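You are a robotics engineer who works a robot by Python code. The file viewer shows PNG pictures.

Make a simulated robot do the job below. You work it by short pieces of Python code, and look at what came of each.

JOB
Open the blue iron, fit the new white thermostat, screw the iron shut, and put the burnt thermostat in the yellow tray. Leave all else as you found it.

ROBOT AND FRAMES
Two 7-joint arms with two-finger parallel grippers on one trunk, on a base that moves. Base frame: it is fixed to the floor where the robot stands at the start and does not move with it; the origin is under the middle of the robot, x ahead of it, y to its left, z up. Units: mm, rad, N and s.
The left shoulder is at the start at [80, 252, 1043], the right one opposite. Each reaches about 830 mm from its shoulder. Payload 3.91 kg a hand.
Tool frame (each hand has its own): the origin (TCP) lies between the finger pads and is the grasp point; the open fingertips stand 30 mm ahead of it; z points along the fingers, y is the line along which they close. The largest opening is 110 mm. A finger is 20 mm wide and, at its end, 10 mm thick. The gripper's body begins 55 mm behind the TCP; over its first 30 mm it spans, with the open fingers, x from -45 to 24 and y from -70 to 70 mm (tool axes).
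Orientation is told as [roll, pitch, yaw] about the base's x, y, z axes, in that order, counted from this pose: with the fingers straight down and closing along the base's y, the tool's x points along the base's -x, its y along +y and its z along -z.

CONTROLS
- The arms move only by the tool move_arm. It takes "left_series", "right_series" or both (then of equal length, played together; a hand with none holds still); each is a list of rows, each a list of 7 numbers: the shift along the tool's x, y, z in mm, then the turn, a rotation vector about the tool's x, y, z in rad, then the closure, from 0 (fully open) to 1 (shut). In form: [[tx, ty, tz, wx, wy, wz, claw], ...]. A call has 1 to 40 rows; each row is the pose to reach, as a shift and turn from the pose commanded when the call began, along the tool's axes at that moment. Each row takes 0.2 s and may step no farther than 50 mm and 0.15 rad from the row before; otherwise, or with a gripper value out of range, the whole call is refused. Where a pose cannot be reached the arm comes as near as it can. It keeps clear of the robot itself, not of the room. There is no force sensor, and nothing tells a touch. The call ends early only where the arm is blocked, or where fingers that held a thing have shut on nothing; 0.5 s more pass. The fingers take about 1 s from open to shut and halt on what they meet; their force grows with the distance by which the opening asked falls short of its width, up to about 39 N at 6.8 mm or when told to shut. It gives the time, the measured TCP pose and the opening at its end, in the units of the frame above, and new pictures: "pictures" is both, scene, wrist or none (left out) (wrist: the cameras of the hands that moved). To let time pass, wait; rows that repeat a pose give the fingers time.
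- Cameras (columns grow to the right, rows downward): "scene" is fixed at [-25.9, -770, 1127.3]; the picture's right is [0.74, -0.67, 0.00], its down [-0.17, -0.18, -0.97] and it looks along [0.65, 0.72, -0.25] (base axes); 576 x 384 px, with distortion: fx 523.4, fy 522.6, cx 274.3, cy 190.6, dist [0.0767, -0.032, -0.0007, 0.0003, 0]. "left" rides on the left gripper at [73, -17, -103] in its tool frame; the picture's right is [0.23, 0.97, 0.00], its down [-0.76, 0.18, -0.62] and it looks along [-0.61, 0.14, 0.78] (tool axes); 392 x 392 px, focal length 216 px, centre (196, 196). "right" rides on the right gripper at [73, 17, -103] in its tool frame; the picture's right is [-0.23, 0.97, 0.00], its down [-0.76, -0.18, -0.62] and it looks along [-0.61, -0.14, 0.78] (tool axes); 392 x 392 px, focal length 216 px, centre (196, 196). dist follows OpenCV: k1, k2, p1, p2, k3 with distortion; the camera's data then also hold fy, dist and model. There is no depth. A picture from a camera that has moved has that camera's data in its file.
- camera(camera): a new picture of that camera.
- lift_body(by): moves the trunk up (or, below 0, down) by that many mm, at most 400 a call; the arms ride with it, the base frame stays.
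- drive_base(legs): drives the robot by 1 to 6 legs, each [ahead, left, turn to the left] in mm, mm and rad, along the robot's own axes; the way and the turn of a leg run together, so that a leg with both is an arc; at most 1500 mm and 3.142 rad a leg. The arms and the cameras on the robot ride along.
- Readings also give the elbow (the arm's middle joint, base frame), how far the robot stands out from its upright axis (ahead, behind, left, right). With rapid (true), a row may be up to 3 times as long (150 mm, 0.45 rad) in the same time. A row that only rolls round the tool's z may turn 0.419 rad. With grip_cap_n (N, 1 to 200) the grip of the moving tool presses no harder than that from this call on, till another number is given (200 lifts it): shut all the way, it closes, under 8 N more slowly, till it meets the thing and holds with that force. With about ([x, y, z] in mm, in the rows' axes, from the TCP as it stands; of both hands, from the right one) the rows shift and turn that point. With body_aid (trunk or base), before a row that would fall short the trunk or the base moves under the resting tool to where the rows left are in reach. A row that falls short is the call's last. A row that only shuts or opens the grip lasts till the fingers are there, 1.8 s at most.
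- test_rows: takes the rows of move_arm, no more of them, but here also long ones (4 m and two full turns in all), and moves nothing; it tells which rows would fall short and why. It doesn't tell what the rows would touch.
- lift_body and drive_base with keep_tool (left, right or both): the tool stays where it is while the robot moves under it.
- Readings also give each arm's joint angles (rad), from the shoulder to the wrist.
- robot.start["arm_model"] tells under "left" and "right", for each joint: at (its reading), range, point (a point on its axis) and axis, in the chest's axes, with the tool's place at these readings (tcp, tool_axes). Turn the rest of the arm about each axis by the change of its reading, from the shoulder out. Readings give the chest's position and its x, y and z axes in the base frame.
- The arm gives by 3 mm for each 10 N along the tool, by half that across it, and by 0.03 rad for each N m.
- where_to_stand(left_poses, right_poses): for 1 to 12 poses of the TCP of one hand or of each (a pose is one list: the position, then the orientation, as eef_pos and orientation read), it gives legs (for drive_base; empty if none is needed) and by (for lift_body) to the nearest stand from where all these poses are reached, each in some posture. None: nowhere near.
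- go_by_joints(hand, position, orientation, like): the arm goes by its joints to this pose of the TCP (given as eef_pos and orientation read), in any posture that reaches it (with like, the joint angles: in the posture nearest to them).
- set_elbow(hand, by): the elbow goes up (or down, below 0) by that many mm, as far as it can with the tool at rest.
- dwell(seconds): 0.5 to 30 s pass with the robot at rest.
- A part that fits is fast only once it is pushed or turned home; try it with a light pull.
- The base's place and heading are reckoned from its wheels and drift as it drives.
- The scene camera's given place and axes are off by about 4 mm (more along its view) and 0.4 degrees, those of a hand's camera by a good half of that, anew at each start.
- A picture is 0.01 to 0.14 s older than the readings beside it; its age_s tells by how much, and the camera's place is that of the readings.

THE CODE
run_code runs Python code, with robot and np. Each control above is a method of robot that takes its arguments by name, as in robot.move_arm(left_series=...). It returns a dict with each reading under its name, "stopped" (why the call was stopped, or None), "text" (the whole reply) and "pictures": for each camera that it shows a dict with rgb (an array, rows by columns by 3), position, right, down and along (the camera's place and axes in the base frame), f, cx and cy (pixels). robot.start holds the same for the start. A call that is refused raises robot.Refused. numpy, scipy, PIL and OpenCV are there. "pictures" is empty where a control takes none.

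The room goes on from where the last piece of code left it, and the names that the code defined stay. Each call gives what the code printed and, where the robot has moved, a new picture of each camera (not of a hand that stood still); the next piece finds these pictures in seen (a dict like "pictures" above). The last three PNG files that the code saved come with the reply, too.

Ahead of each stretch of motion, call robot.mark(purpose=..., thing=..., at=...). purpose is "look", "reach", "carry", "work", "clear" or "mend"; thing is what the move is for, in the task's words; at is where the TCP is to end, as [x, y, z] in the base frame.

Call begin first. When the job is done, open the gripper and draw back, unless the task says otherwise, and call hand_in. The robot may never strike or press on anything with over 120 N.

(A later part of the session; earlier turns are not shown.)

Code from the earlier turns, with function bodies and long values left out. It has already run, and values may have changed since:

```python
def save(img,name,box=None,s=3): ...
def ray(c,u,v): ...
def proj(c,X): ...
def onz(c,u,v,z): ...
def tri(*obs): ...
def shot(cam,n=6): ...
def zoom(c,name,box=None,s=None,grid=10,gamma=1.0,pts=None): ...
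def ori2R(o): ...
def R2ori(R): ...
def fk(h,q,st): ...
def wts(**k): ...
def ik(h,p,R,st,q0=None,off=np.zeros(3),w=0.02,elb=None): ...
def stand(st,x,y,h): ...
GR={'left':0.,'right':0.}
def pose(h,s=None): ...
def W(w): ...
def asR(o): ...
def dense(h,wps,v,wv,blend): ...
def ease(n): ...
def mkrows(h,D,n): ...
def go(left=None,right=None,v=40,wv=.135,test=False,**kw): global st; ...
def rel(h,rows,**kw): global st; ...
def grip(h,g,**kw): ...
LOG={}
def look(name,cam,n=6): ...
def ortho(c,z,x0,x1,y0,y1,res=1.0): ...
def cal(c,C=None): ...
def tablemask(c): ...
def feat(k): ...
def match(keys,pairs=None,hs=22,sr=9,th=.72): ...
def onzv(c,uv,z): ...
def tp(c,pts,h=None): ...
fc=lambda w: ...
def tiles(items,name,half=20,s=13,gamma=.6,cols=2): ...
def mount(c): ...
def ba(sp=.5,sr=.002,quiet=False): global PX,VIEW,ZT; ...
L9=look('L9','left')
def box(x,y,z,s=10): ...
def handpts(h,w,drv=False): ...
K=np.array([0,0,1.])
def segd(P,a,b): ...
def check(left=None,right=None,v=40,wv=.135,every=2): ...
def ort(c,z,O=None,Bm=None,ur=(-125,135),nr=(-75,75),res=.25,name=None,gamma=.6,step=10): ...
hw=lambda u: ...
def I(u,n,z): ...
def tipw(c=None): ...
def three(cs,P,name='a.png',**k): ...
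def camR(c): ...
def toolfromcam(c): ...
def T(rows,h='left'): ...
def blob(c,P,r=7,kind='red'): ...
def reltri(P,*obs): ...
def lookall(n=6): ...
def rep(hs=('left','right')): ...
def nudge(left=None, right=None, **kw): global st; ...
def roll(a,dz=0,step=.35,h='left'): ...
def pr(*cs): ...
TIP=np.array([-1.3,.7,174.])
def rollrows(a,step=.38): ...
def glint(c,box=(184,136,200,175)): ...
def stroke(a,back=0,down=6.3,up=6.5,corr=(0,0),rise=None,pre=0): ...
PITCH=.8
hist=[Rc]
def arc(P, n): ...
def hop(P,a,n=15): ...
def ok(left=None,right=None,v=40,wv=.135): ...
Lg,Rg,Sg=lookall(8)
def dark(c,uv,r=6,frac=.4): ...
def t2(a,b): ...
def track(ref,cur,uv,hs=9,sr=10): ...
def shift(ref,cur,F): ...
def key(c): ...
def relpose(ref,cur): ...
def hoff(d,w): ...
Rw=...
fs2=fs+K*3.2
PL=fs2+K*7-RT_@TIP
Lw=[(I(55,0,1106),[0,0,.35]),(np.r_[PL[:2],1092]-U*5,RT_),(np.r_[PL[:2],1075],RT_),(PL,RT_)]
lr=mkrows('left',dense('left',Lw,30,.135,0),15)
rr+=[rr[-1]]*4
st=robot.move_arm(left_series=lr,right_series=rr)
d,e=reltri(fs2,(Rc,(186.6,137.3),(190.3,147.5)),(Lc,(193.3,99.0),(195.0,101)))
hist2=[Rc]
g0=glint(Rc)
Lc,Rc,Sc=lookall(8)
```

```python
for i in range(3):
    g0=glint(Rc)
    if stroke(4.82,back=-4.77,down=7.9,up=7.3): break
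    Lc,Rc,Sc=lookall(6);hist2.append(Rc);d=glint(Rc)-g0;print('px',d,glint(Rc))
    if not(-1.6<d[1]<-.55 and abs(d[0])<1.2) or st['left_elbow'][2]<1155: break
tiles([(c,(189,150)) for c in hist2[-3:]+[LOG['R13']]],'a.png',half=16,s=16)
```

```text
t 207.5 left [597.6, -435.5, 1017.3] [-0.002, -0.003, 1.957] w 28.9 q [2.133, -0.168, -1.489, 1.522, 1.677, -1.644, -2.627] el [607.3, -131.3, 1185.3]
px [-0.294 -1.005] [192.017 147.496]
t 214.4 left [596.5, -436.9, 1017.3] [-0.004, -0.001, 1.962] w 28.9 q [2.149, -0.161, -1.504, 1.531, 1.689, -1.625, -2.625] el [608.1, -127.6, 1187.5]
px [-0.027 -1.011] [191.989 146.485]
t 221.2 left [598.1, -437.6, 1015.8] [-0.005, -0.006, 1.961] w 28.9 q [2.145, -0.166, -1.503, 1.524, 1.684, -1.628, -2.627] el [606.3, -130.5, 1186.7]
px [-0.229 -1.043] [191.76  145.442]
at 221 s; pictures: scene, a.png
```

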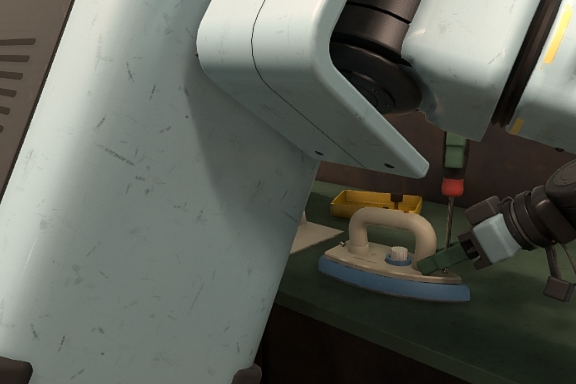

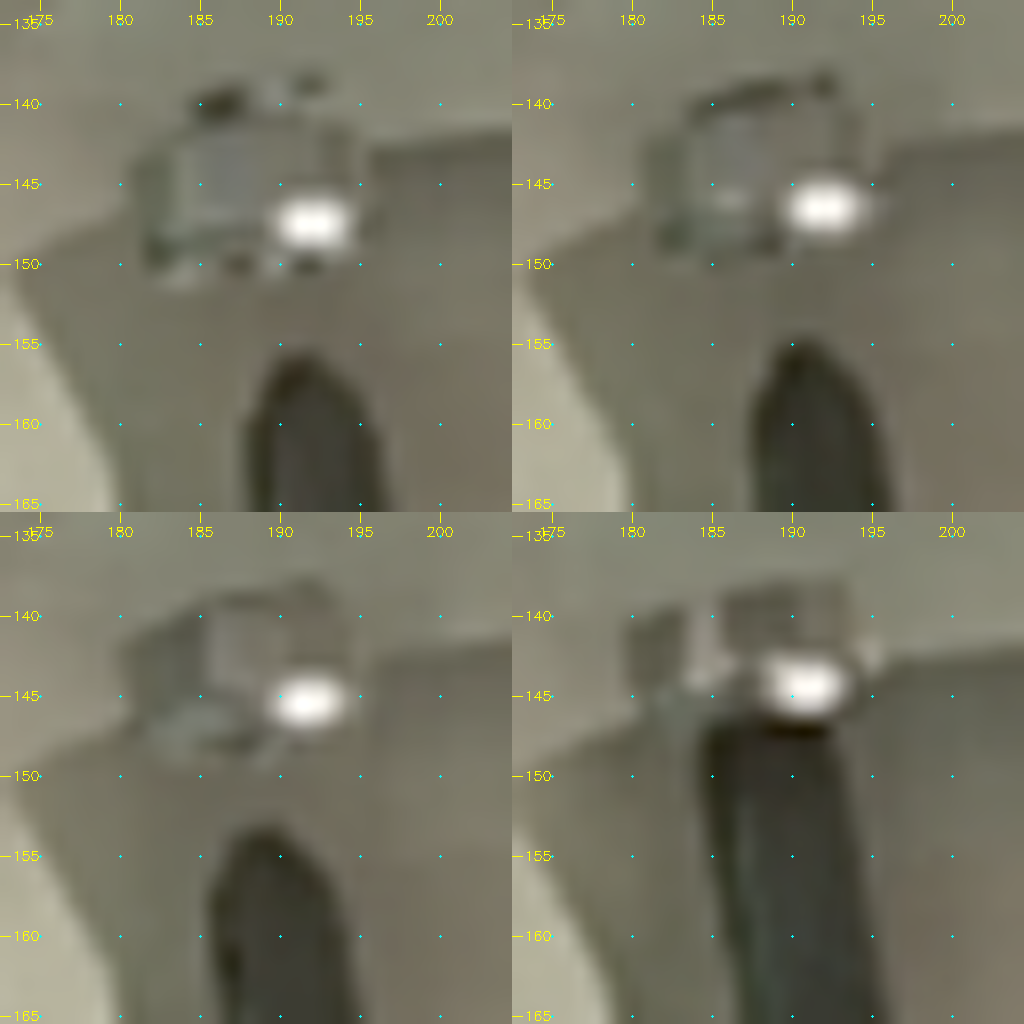

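```python
def wrap(a): return (a+np.pi)%(2*np.pi)-np.pi
def yawnow(c): return wrap(st['left_orientation'][2]+wrap(R2ori(toolfromcam(c)[1])[2]-st['left_orientation'][2])/2)
def edge(c):
    a=c['rgb'][158:182,190:194].astype(float).mean((1,2));g=np.clip(np.diff(a),0,None);i=g.argmax();w=g[max(i-1,0):i+2];return 158.5+(w*np.arange(max(i-1,0),max(i-1,0)+len(w))).sum()/w.sum()
YC=1.960
stroke(3.4,back=-4.77,down=8.2,up=0);YC=wrap(YC+4.77-3.4)
Lc,Rc,Sc=lookall(6);hist2.append(Rc);hl2=[Lc];print('lag',wrap(yawnow(Lc)-YC),glint(Rc),edge(Rc))
def turn(a,dz=None):
    global YC,Lc,Rc,Sc
    dz=a/2/np.pi*PITCH if dz is None else dz;n=int(np.ceil(abs(a)/.25))
    s=rel('left',[[0,0,dz*(i+1)/n,0,0,a*(i+1)/n,1] for i in range(n)],about=TIP.tolist());YC=wrap(YC-a)
    Lc,Rc,Sc=lookall(6);hist2.append(Rc);hl2.append(Lc);lag=wrap(yawnow(Lc)-YC);print('lag',round(lag,4),glint(Rc),round(edge(Rc),2));return lag,s
e0=edge(Rc)
for i in range(2):
    lag,s=turn(.75)
    if s or lag>.014 or edge(Rc)>e0+.6: break
tiles([(c,(189,154)) for c in hist2[-3:]+[LOG['R14']]],'a.png')
```

```text
t 226.8 left [597.5, -434.6, 1008.6] [-0.001, 0.01, -2.96] w 28.9 q [2.187, -0.157, -1.552, 1.543, 1.719, -1.576, -1.257] el [602.3, -125.5, 1193.9]
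lag -0.005888563967683336 [191.761 144.473] 168.14767331433998
t 227.7 left [599.0, -434.5, 1010.5] [0.001, -0.003, 2.572] w 28.9 q [2.136, -0.157, -1.52, 1.529, 1.684, -1.609, -2.018] el [609.7, -127.1, 1183.8]
lag -0.0079 [191.601 144.464] 168.08
t 228.7 left [598.2, -435.5, 1010.1] [0.0, 0.001, 1.83] w 28.9 q [2.131, -0.157, -1.506, 1.536, 1.672, -1.621, -2.754] el [607.8, -125.4, 1180.5]
lag -0.0009 [191.288 144.502] 168.07
at 229 s; pictures: scene, left, a.png
```

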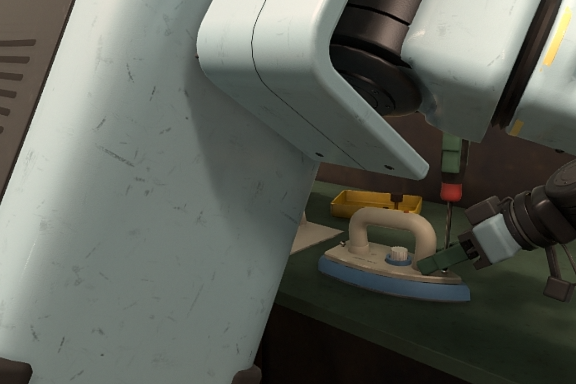

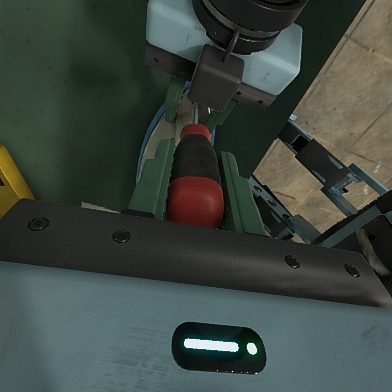

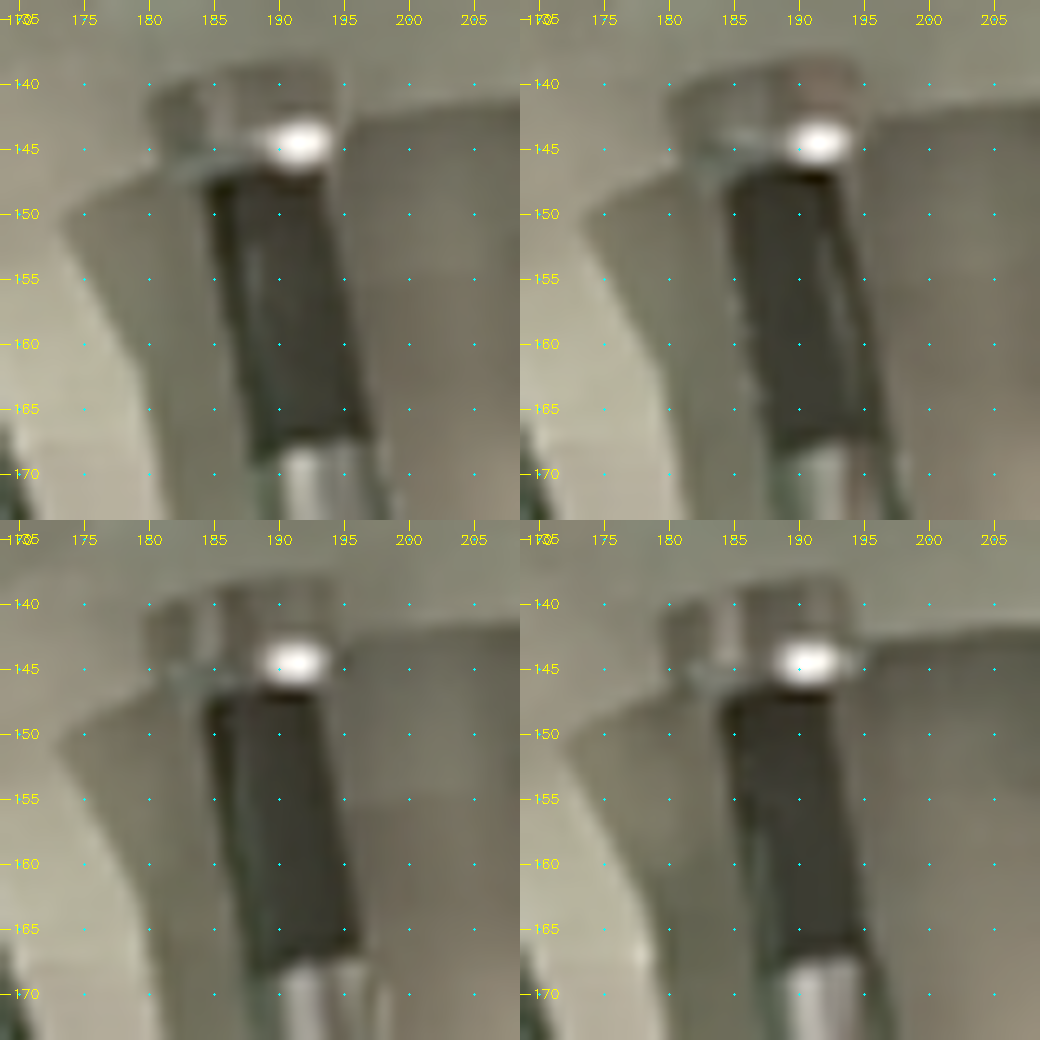

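```python
print([round(edge(LOG[k]),2) for k in ('R13','R14','R15')])
rows=[[0,0,-3.5,0,0,-.05,1],[0,0,-7.5,0,0,-.05,1]]+[[0,0,-7.5,0,0,-.05+b,1] for b in rollrows(-3.2)]+[[0,0,-3.5,0,0,-3.25,1],[0,0,.6,0,0,-3.25,1],[0,0,.6,0,0,-3.05,1],[0,0,.6,0,0,-2.85,1]]
rel('left',rows,about=TIP.tolist());YC=wrap(YC+2.85)
Lc,Rc,Sc=lookall(6);hist2.append(Rc);hl2.append(Lc);lag=wrap(yawnow(Lc)-YC);print('lag',lag,glint(Rc),edge(Rc))
tiles([(c,(189,154)) for c in hist2[-2:]],'a.png')
zoom(np.hstack([c['rgb'][110:235,150:240] for c in (L9,hl2[0],hl2[-2],hl2[-1])]),'b.png',s=3,gamma=.6,grid=0)
```

```text
[np.float64(169.16), np.float64(167.71), np.float64(168.16)]
t 232.2 left [594.6, -432.5, 1011.8] [0.003, -0.003, -1.599] w 28.9 q [2.251, -0.148, -1.613, 1.552, 1.796, -1.497, 0.089] el [601.2, -122.3, 1218.6]
lag 0.003627610581059315 [190.804 144.436] 173.07266811279825
at 232 s; pictures: scene, left, a.png, b.png
```

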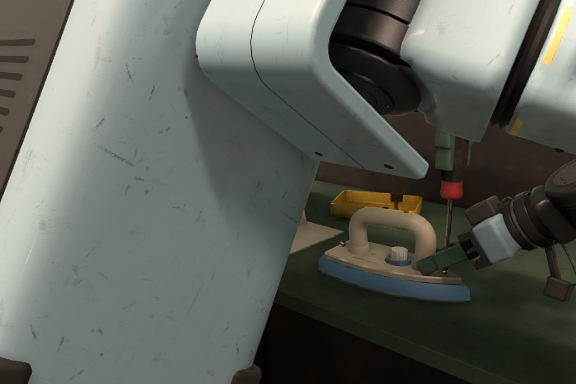

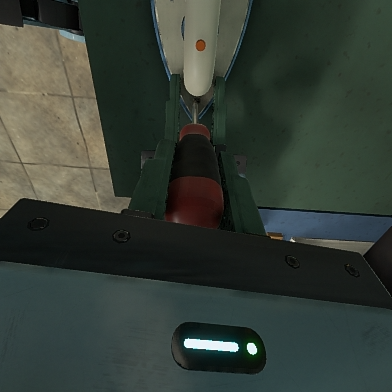

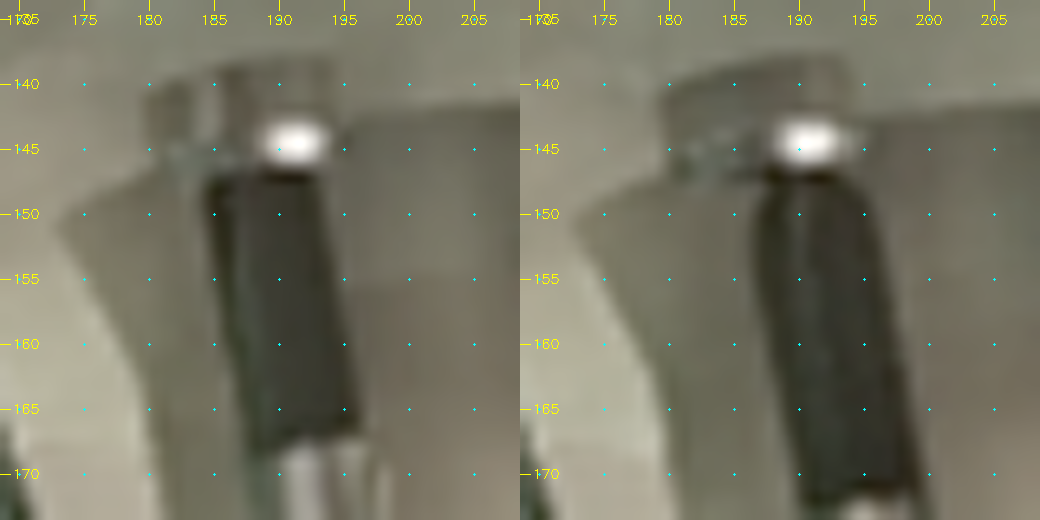

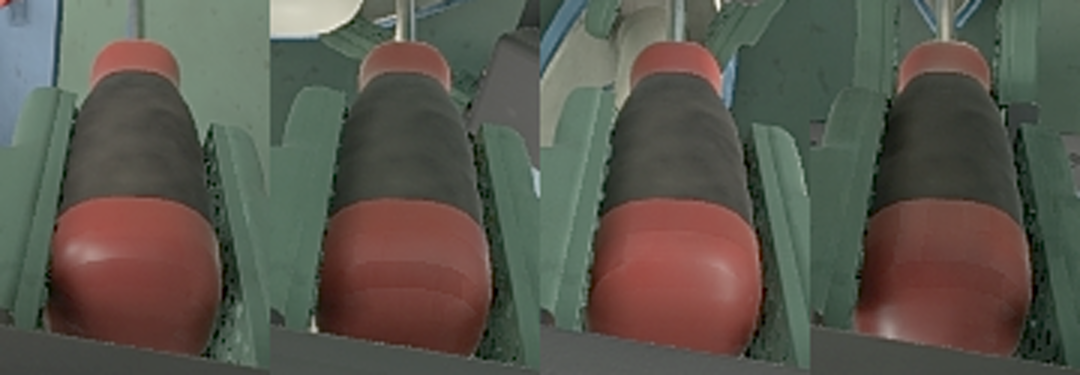

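```python
robot.mark(purpose='mend',thing='screwdriver tip in the front screw',at=[596.6,-432.5,1015])
nudge(left=[(0,0,4.5,0),(0,1.9,7,-.15),(0,1.9,7,-.34)]);YC=wrap(YC+.34)
Lc,Rc,Sc=lookall(10);pr(Lc)
tiles([(Rc,(189,150)),(Lc,(195,102)),(Sc,(444,268))],'a.png',half=14,s=18)
```

```text
t 233.1 left [597.6, -433.8, 1013.6] [0.004, 0.002, -1.263] w 28.9 q [2.276, -0.154, -1.635, 1.539, 1.822, -1.482, 0.412] el [599.3, -128.2, 1222.1]
left from cam [ 595.824 -432.909 1012.705] [ 0.003  0.005 -1.265]
at 233 s; pictures: scene, left, a.png
```

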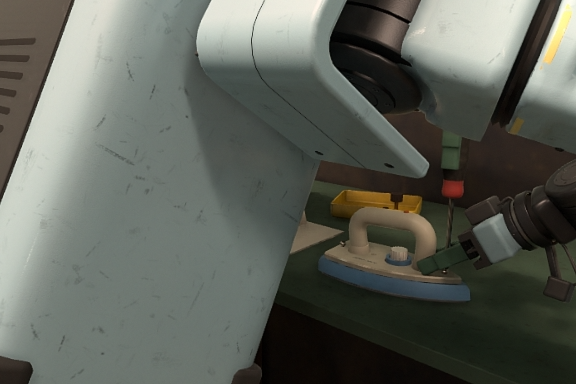

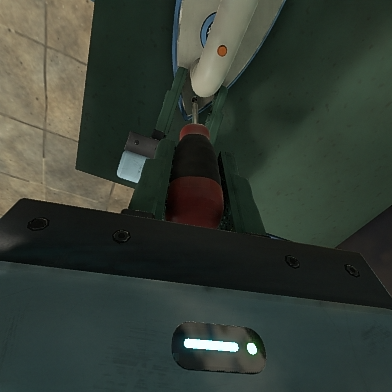

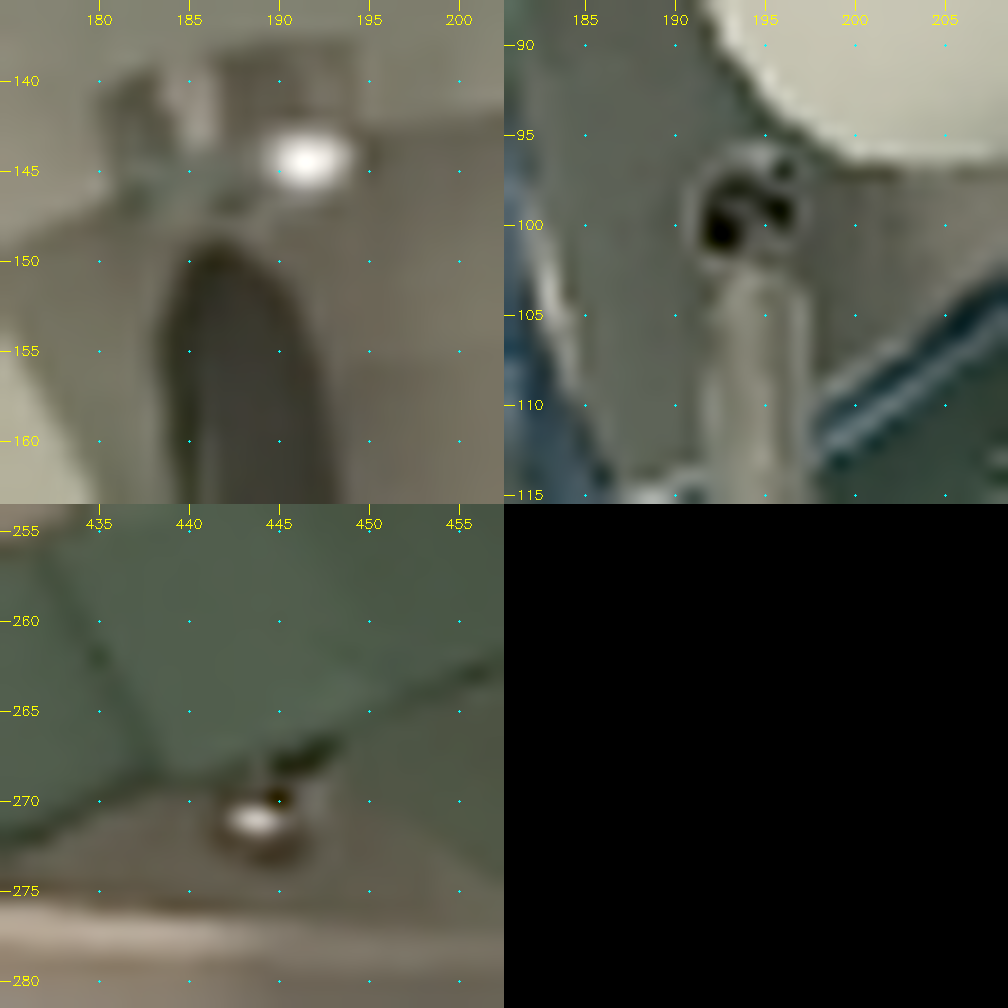

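```python
robot.mark(purpose='work',thing='front screw of the blue iron',at=[596,-432,1008])
nudge(left=[(-1.6,-.7,0),(-1.6,-.7,-1),(-1.6,-.7,-4),(-1.6,-.7,-7)])
Lc,Rc,Sc=lookall(8);hist2.append(Rc);print('lag',wrap(yawnow(Lc)-YC),edge(Rc))
if edge(Rc)<169.5:
    for i in range(2):
        lag,s=turn(.3)
        if s or lag>.012 or edge(Rc)>168.8: break
tiles([(c,(189,154)) for c in hist2[-3:]+[LOG['R14']]],'a.png')
```

```text
t 234.1 left [595.8, -432.7, 1009.8] [-0.002, -0.001, -1.268] w 28.9 q [2.267, -0.148, -1.637, 1.55, 1.815, -1.475, 0.412] el [599.2, -126.0, 1220.3]
lag -0.005167152189408775 169.53468208092485
at 234 s; pictures: scene, left, a.png
```

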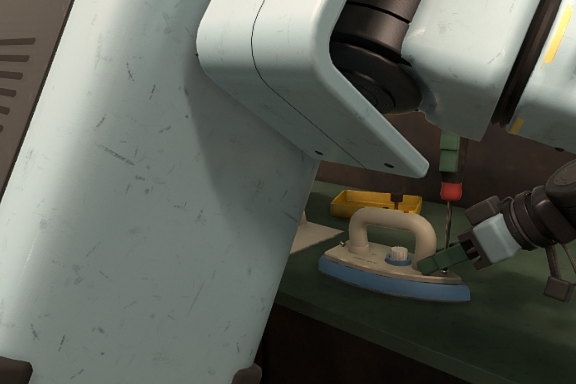

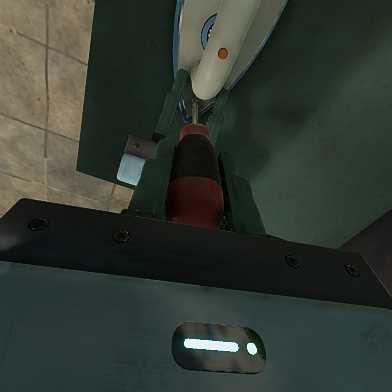

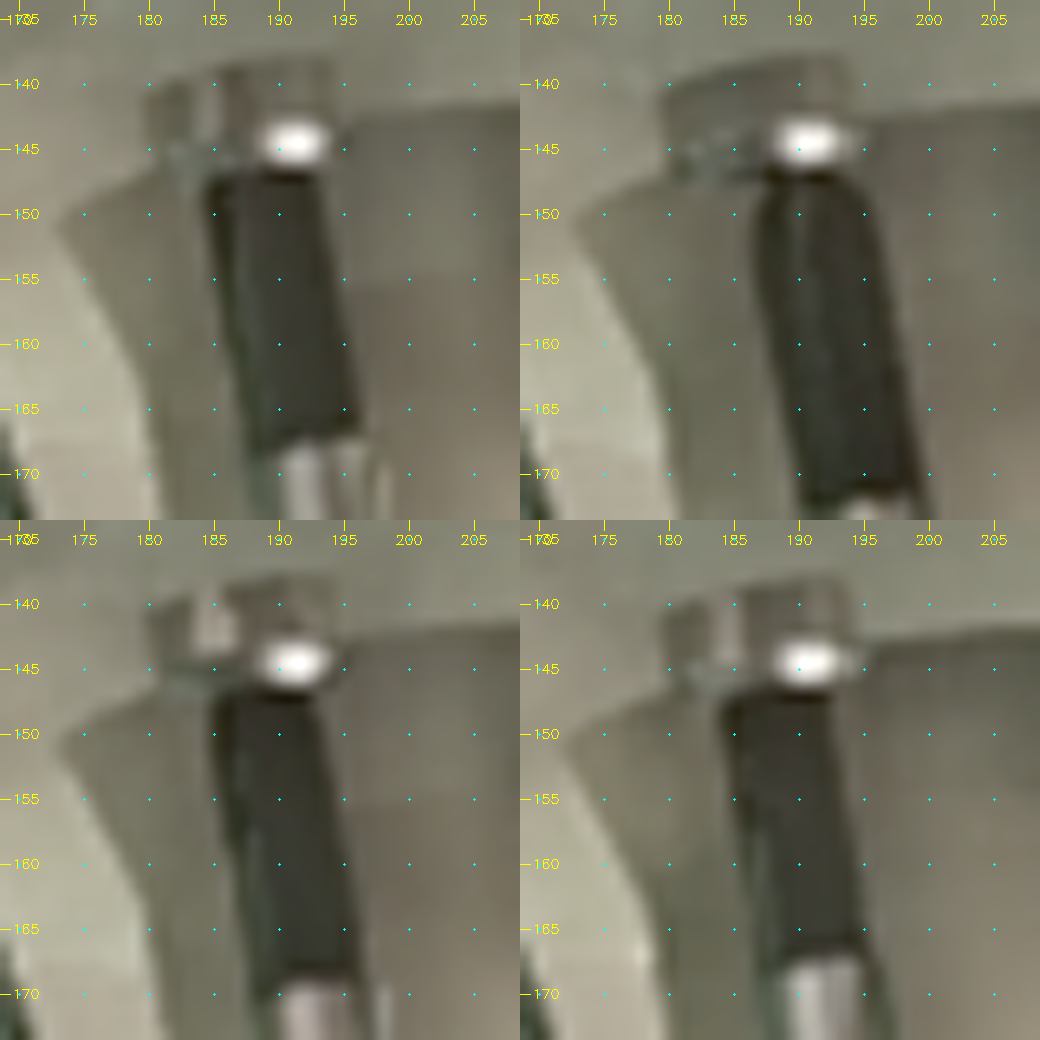

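```python
dropped=False
for i in range(4):
    lag,s=turn(.4);e=edge(Rc)
    if s or lag>.010 or (dropped and e>168.8): break
    dropped=dropped or e<168.4
tiles([(c,(189,154)) for c in hist2[-4:]],'a.png')
zoom(np.hstack([c['rgb'][110:235,150:240] for c in hl2[-4:]]),'b.png',s=3,gamma=.6,grid=0)
```

```text
t 235.0 left [597.8, -431.7, 1009.0] [-0.003, -0.006, -1.662] w 28.9 q [2.246, -0.143, -1.618, 1.55, 1.796, -1.492, 0.019] el [602.4, -120.3, 1217.7]
lag 0.0015 [191.377 144.443] 167.86
t 235.7 left [598.7, -431.5, 1008.8] [-0.002, 0.0, -2.062] w 28.9 q [2.231, -0.148, -1.606, 1.543, 1.778, -1.511, -0.379] el [605.6, -125.5, 1209.5]
lag 0.0004 [191.498 144.47 ] 167.6
t 236.6 left [599.2, -431.1, 1008.8] [0.002, -0.001, -2.469] w 28.9 q [2.197, -0.143, -1.574, 1.546, 1.744, -1.543, -0.778] el [606.3, -122.8, 1203.6]
lag -0.0064 [191.148 144.397] 167.7
t 237.5 left [599.2, -431.2, 1008.7] [0.008, -0.001, -2.866] w 28.9 q [2.185, -0.143, -1.56, 1.55, 1.728, -1.555, -1.169] el [607.4, -121.6, 1198.3]
lag -0.0013 [190.913 144.283] 167.49
at 237 s; pictures: scene, left, a.png, b.png
```

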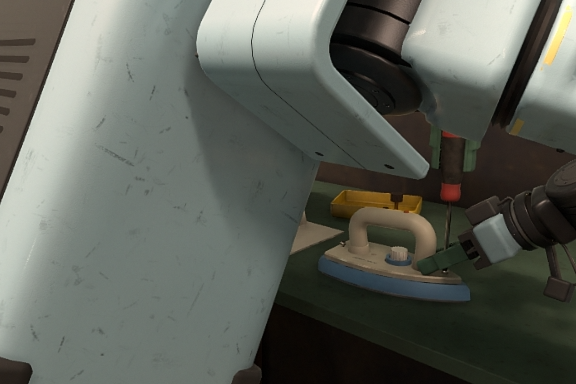

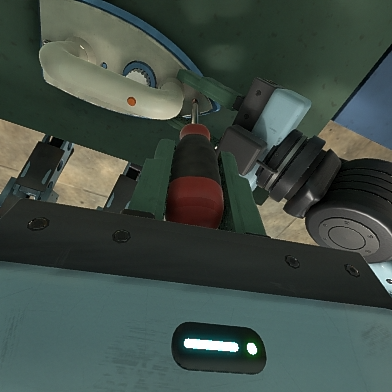

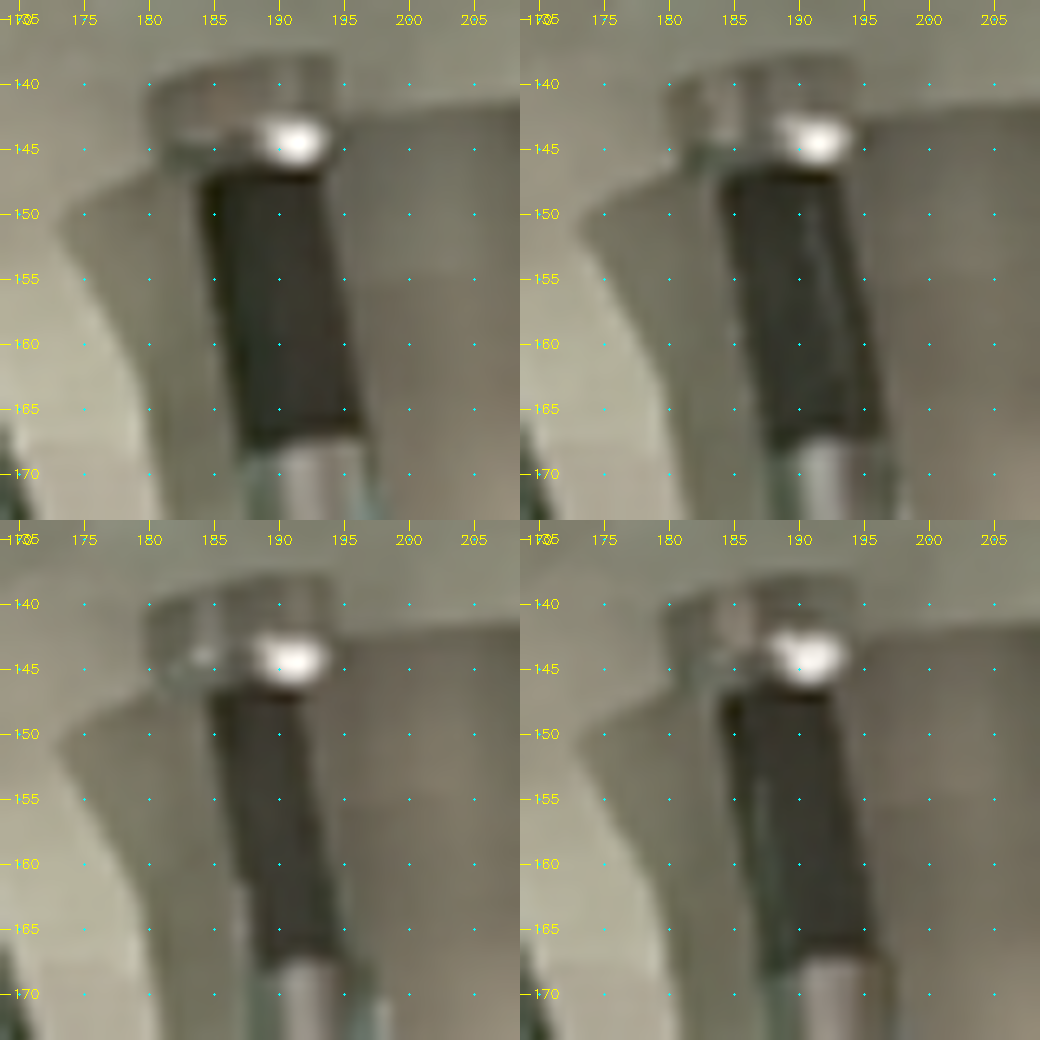

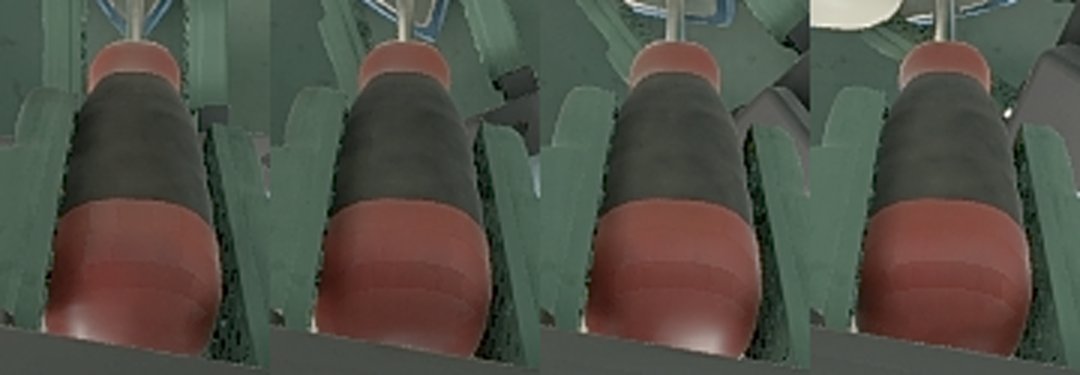

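```python
for i in range(4):
    lag,s=turn(.4);e=edge(Rc)
    if s or lag>.008 or e>168.3: break
tiles([(c,(189,154)) for c in hist2[-4:]],'a.png')
zoom(np.hstack([c['rgb'][110:235,150:240] for c in hl2[-4:]]),'b.png',s=3,gamma=.6,grid=0)
for uv in ((466,296),(320,268),(326,255),(406,211)): print(track(Sg,Sc,uv,5,5)[0]-uv,end=' ')
```

```text
t 238.3 left [599.9, -432.7, 1008.4] [-0.001, 0.0, 3.017] w 28.9 q [2.168, -0.15, -1.546, 1.536, 1.716, -1.578, -1.576] el [608.4, -124.8, 1190.6]
lag -0.0026 [191.073 144.24 ] 167.42
t 239.2 left [599.7, -432.7, 1008.3] [0.005, 0.001, 2.619] w 28.9 q [2.154, -0.148, -1.536, 1.538, 1.702, -1.587, -1.972] el [606.7, -124.9, 1190.3]
lag -0.0013 [190.903 144.212] 167.47
t 240.1 left [599.6, -433.2, 1008.3] [0.005, 0.002, 2.219] w 28.9 q [2.129, -0.15, -1.513, 1.536, 1.679, -1.611, -2.37] el [611.1, -124.6, 1180.8]
lag 0.0005 [190.902 144.31 ] 167.57
t 240.8 left [598.9, -434.7, 1008.1] [0.008, 0.003, 1.823] w 28.9 q [2.122, -0.154, -1.506, 1.532, 1.672, -1.62, -2.766] el [609.2, -124.3, 1180.0]
lag 0.0043 [190.945 144.101] 167.47
[-0.247  0.2  ] [-0.392  0.118] [-0.537  0.335] [-0.978  0.07 ]
at 241 s; pictures: scene, left, a.png, b.png
```

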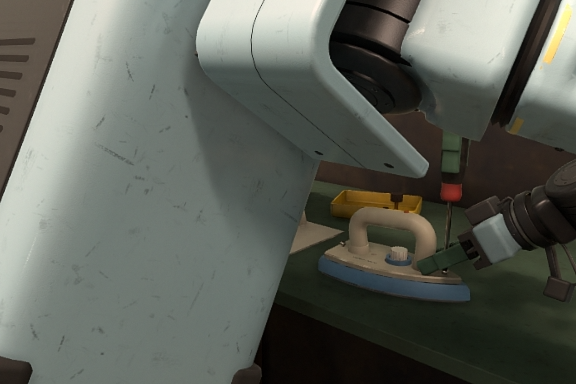

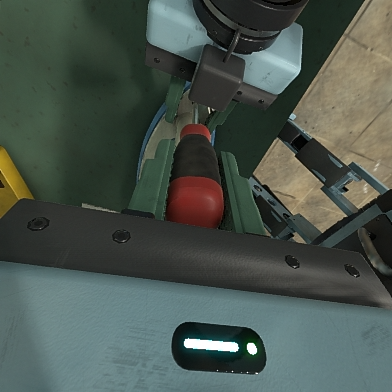

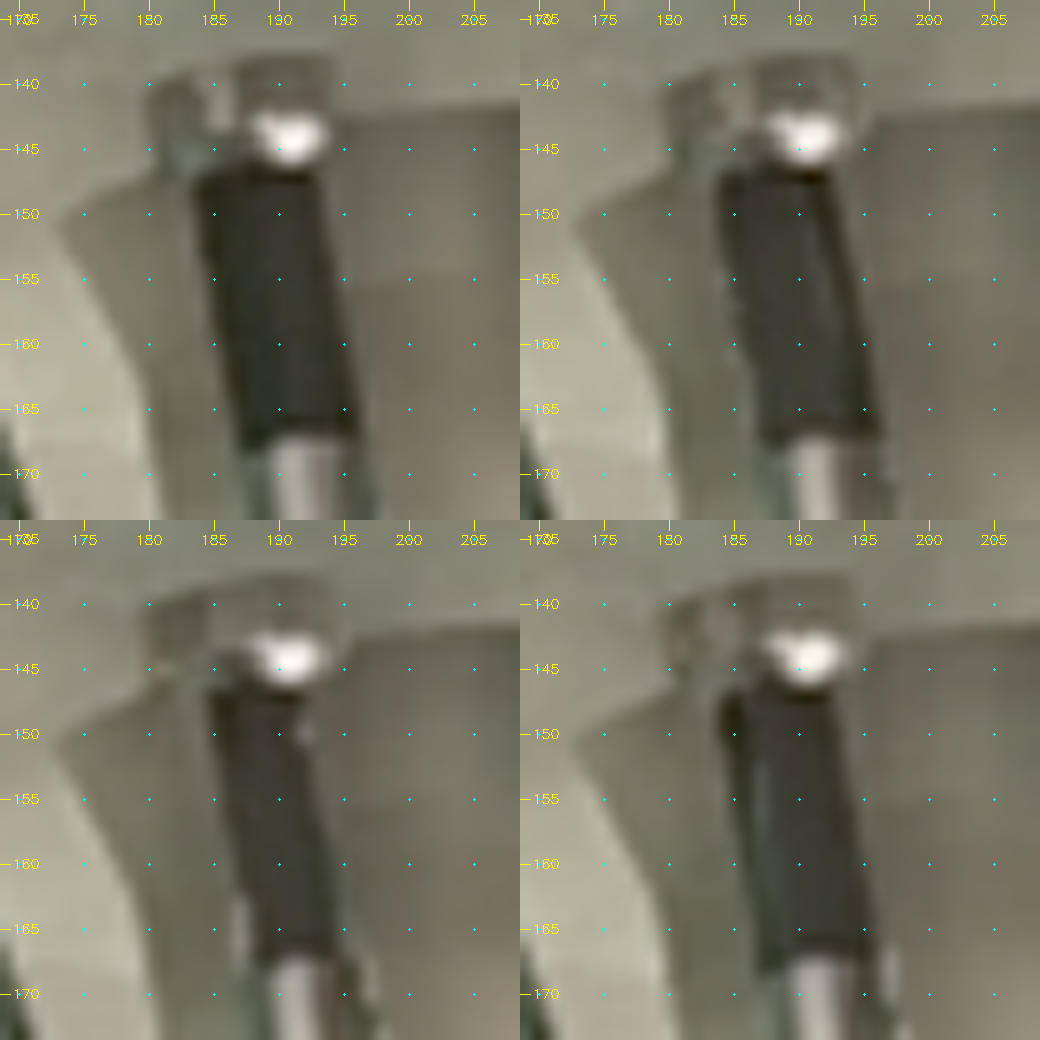

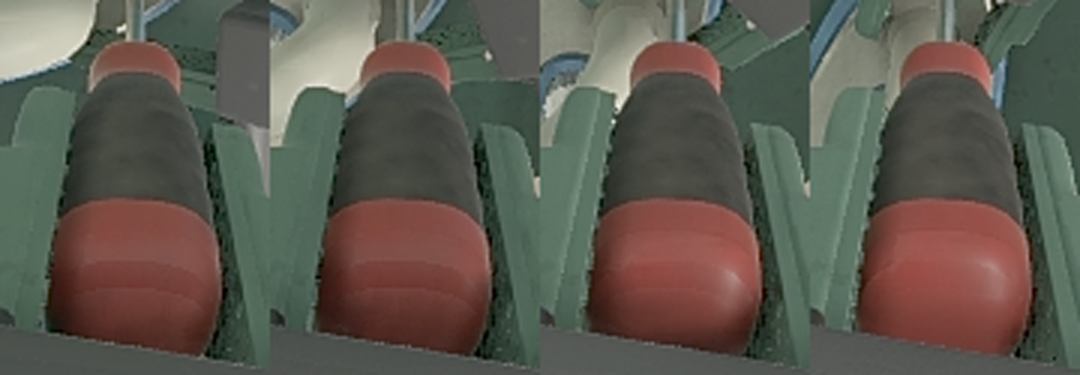

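```python
rows=[[0,0,-3.5,0,0,-.05,1],[0,0,-8,0,0,-.05,1]]+[[0,0,-8,0,0,-.05+b,1] for b in rollrows(-3.17)]
rel('left',rows,about=TIP.tolist());YC=wrap(YC+3.22)
Lc,Rc,Sc=lookall(12);LX0=Lc;RX0=Rc;SX0=Sc;print('lag',wrap(yawnow(Lc)-YC))
tiles([(Rc,(189,150)),(Lc,(195,102)),(Sc,(444,268)),(LOG['R12'],(187,137))],'a.png',half=14,s=18)
```

```text
t 243.5 left [597.2, -431.2, 1013.7] [0.005, 0.001, -1.244] w 28.9 q [2.297, -0.15, -1.651, 1.552, 1.841, -1.461, 0.433] el [597.5, -127.2, 1232.8]
lag -0.0014036397968570924
at 244 s; pictures: scene, left, a.png
```

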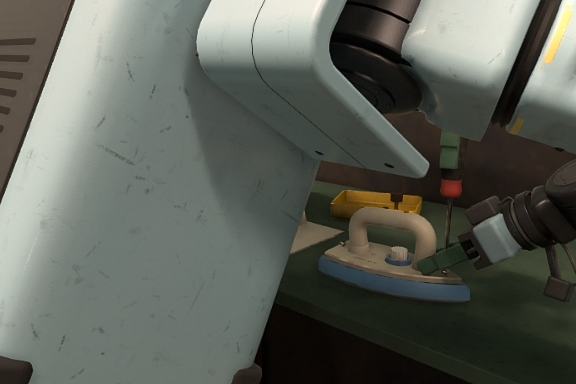

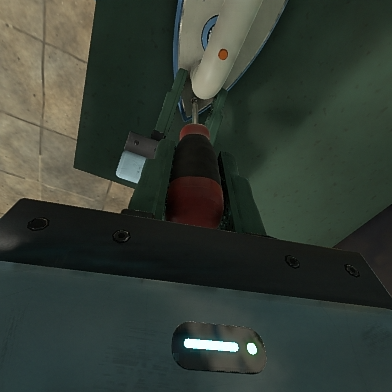

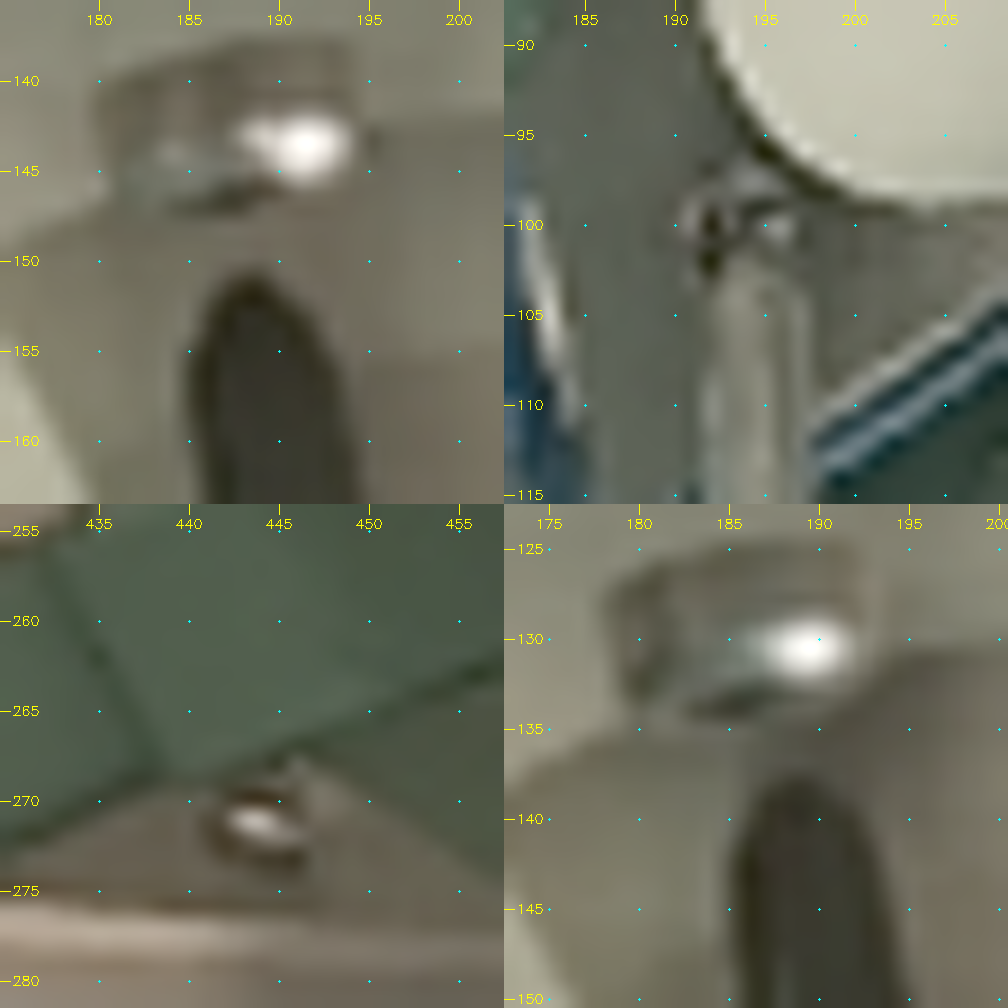

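```python
print(glint(Rc))
nudge(left=[(0,-.2,-4.5),(0,-.2,-8.2)])
Lc,Rc,Sc=lookall(8);hist2.append(Rc);print('lag',wrap(yawnow(Lc)-YC),edge(Rc));dropped=edge(Rc)<168.4
for i in range(4):
    lag,s=turn(.3);e=edge(Rc)
    if s or lag>.010 or (dropped and e>168.3): break
    dropped=dropped or e<168.3
tiles([(c,(189,154)) for c in hist2[-4:]],'a.png')
zoom(np.hstack([c['rgb'][110:235,150:240] for c in hl2[-4:]]),'b.png',s=3,gamma=.6,grid=0)
for uv in ((466,296),(320,268),(326,255),(406,211)): print(track(Sg,Sc,uv,5,5)[0]-uv,end=' ')
```

```text
[191.441 143.521]
t 244.2 left [596.0, -432.2, 1009.3] [0.003, -0.004, -1.247] w 28.9 q [2.285, -0.148, -1.656, 1.557, 1.829, -1.452, 0.433] el [597.6, -123.2, 1228.1]
lag -0.004132592256258505 167.35169029443838
t 245.1 left [596.6, -431.2, 1008.7] [0.0, -0.005, -1.536] w 28.9 q [2.255, -0.145, -1.63, 1.555, 1.801, -1.48, 0.147] el [602.1, -122.2, 1219.1]
lag 0.0059 [191.004 143.708] 167.37
t 245.9 left [597.0, -431.3, 1009.5] [0.004, 0.004, -1.832] w 28.9 q [2.25, -0.148, -1.62, 1.553, 1.791, -1.496, -0.145] el [601.8, -123.8, 1215.8]
lag 0.0103 [191.045 143.768] 167.29
[-0.252  0.226] [-0.387  0.156] [-0.48  -0.426] [-0.438  0.123]
at 246 s; pictures: scene, left, a.png, b.png
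```

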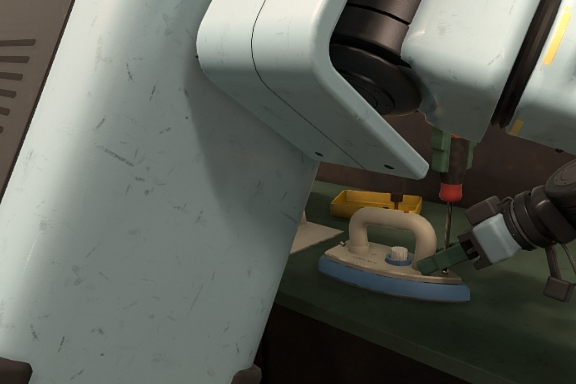

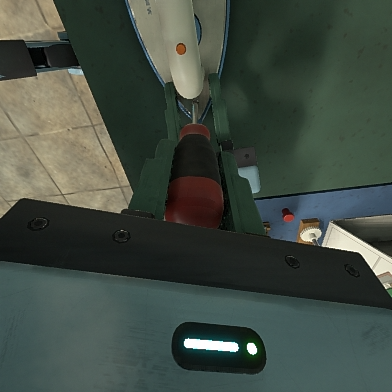

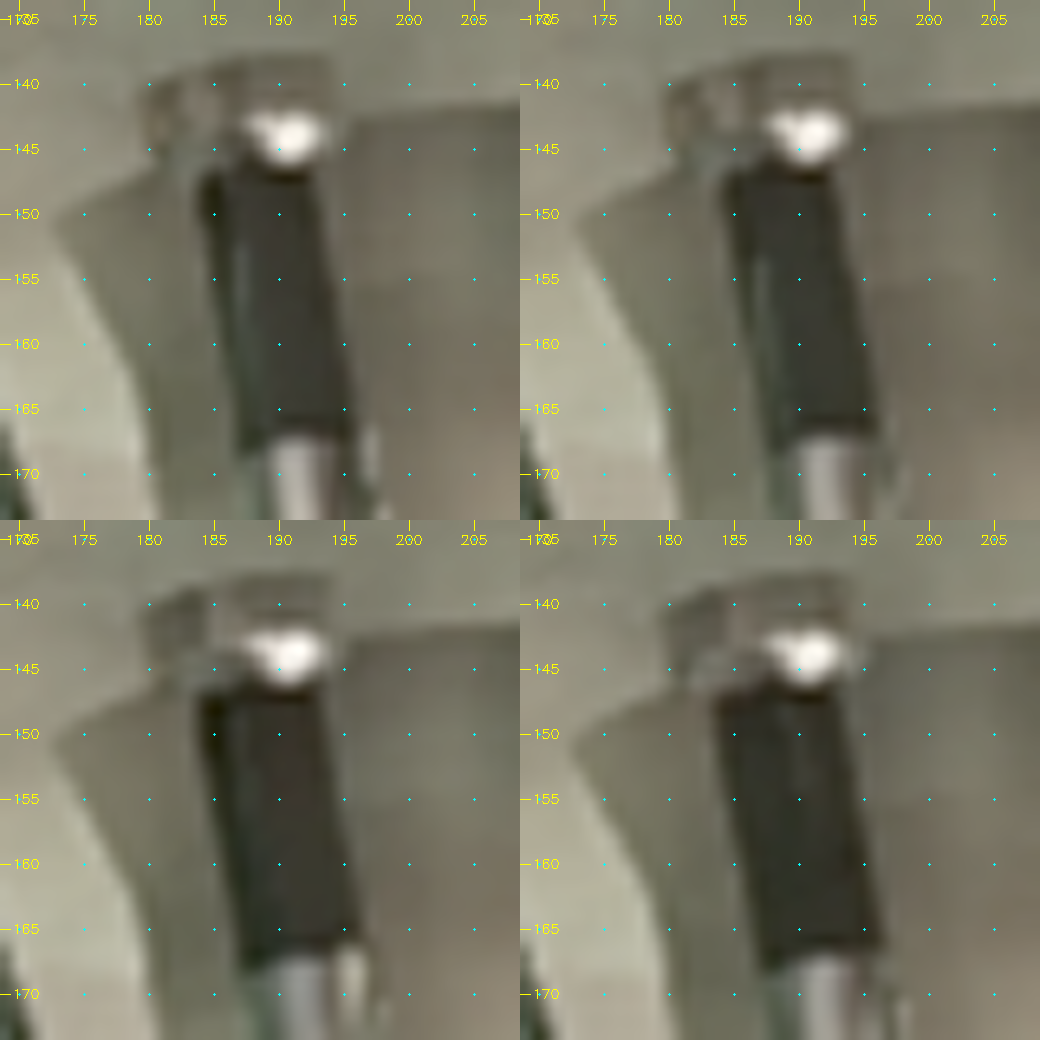

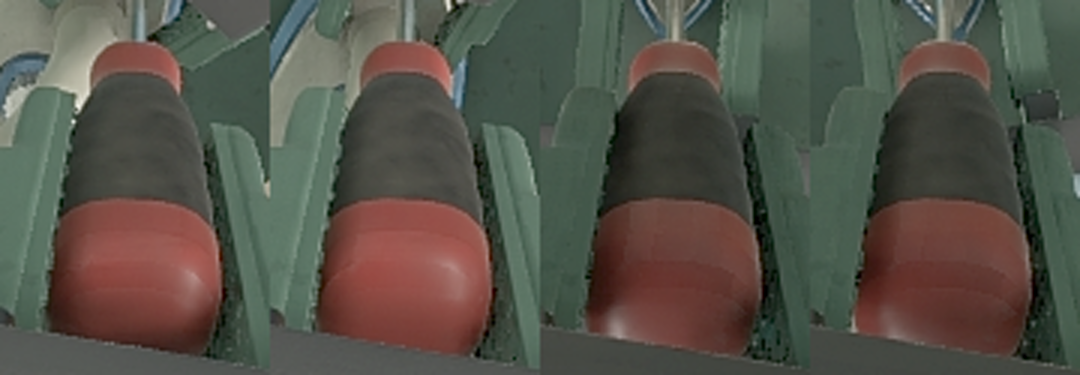

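```python
lag,s=turn(.3)
tiles([(c,(189,154)) for c in hist2[-2:]],'a.png')
zoom(np.hstack([c['rgb'][110:235,150:240] for c in hl2[-3:]]),'b.png',s=4,gamma=.6,grid=0)
for uv in ((466,296),(320,268),(326,255),(406,211)): print(track(Sg,Sc,uv,5,5)[0]-uv,end=' ')
```

```text
t 246.7 left [599.2, -430.5, 1009.0] [0.001, -0.004, -2.138] w 28.9 q [2.227, -0.143, -1.602, 1.552, 1.773, -1.513, -0.452] el [606.1, -124.2, 1207.5]
lag 0.0053 [191.208 143.717] 167.4
[-0.235  0.249] [-0.366  0.107] [ 0.491 -0.501] [-0.566  0.088]
at 247 s; pictures: scene, left, a.png, b.png
```

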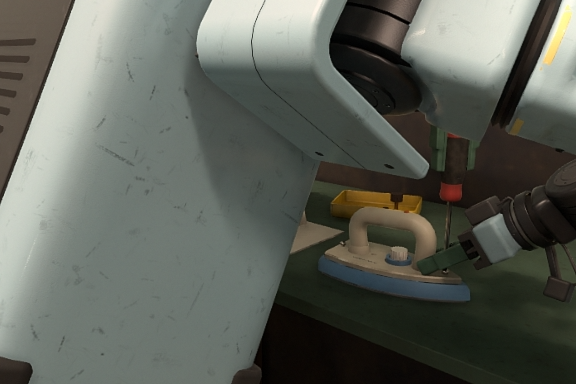

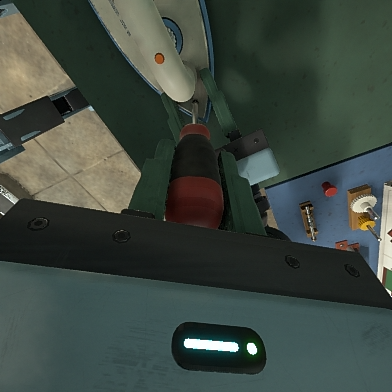

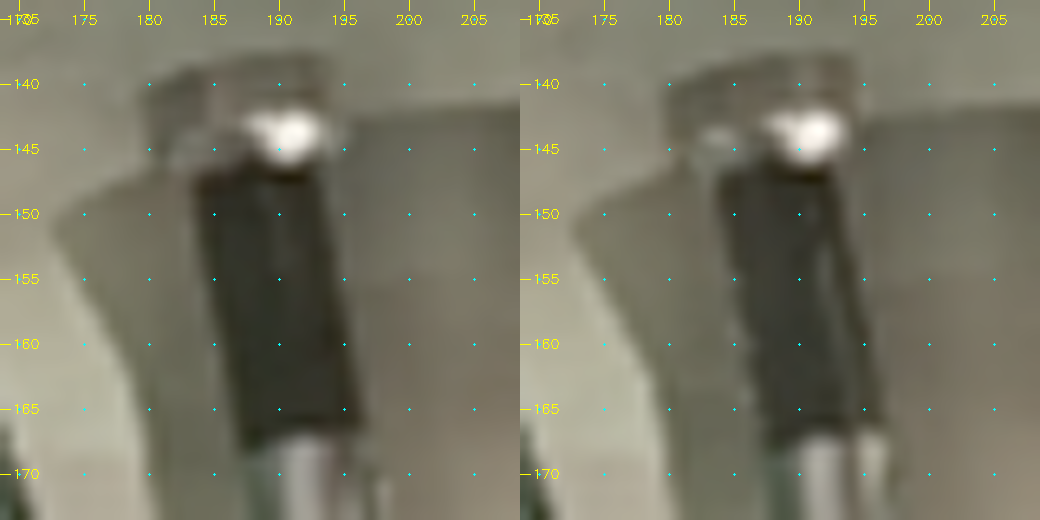

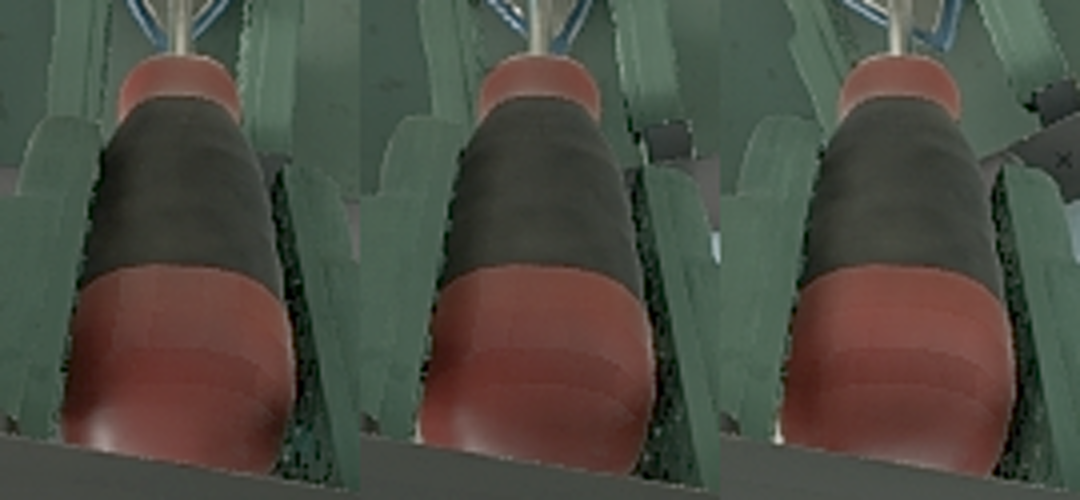

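```python
rel('left',[[0,0,-4,0,0,-.05,1],[0,0,-8.3,0,0,-.05,1]],about=TIP.tolist());YC=wrap(YC+.05)
Lc,Rc,Sc=lookall(12)
RY=LOG['R%d'%(int(key(RX0)[1:])-10)];SY=LOG['S%d'%(int(key(RX0)[1:])-10)]
tiles([(RY,(188,145)),(RX0,(188,145)),(Rc,(188,145)),(SY,(444,270)),(SX0,(444,270)),(Sc,(444,270))],'a.png',half=10,s=18,cols=3)
```

```text
t 247.3 left [598.5, -432.7, 1014.3] [-0.005, 0.003, -2.1] w 28.9 q [2.238, -0.148, -1.593, 1.538, 1.785, -1.525, -0.419] el [603.9, -126.0, 1212.6]
at 247 s; pictures: scene, left, a.png
```

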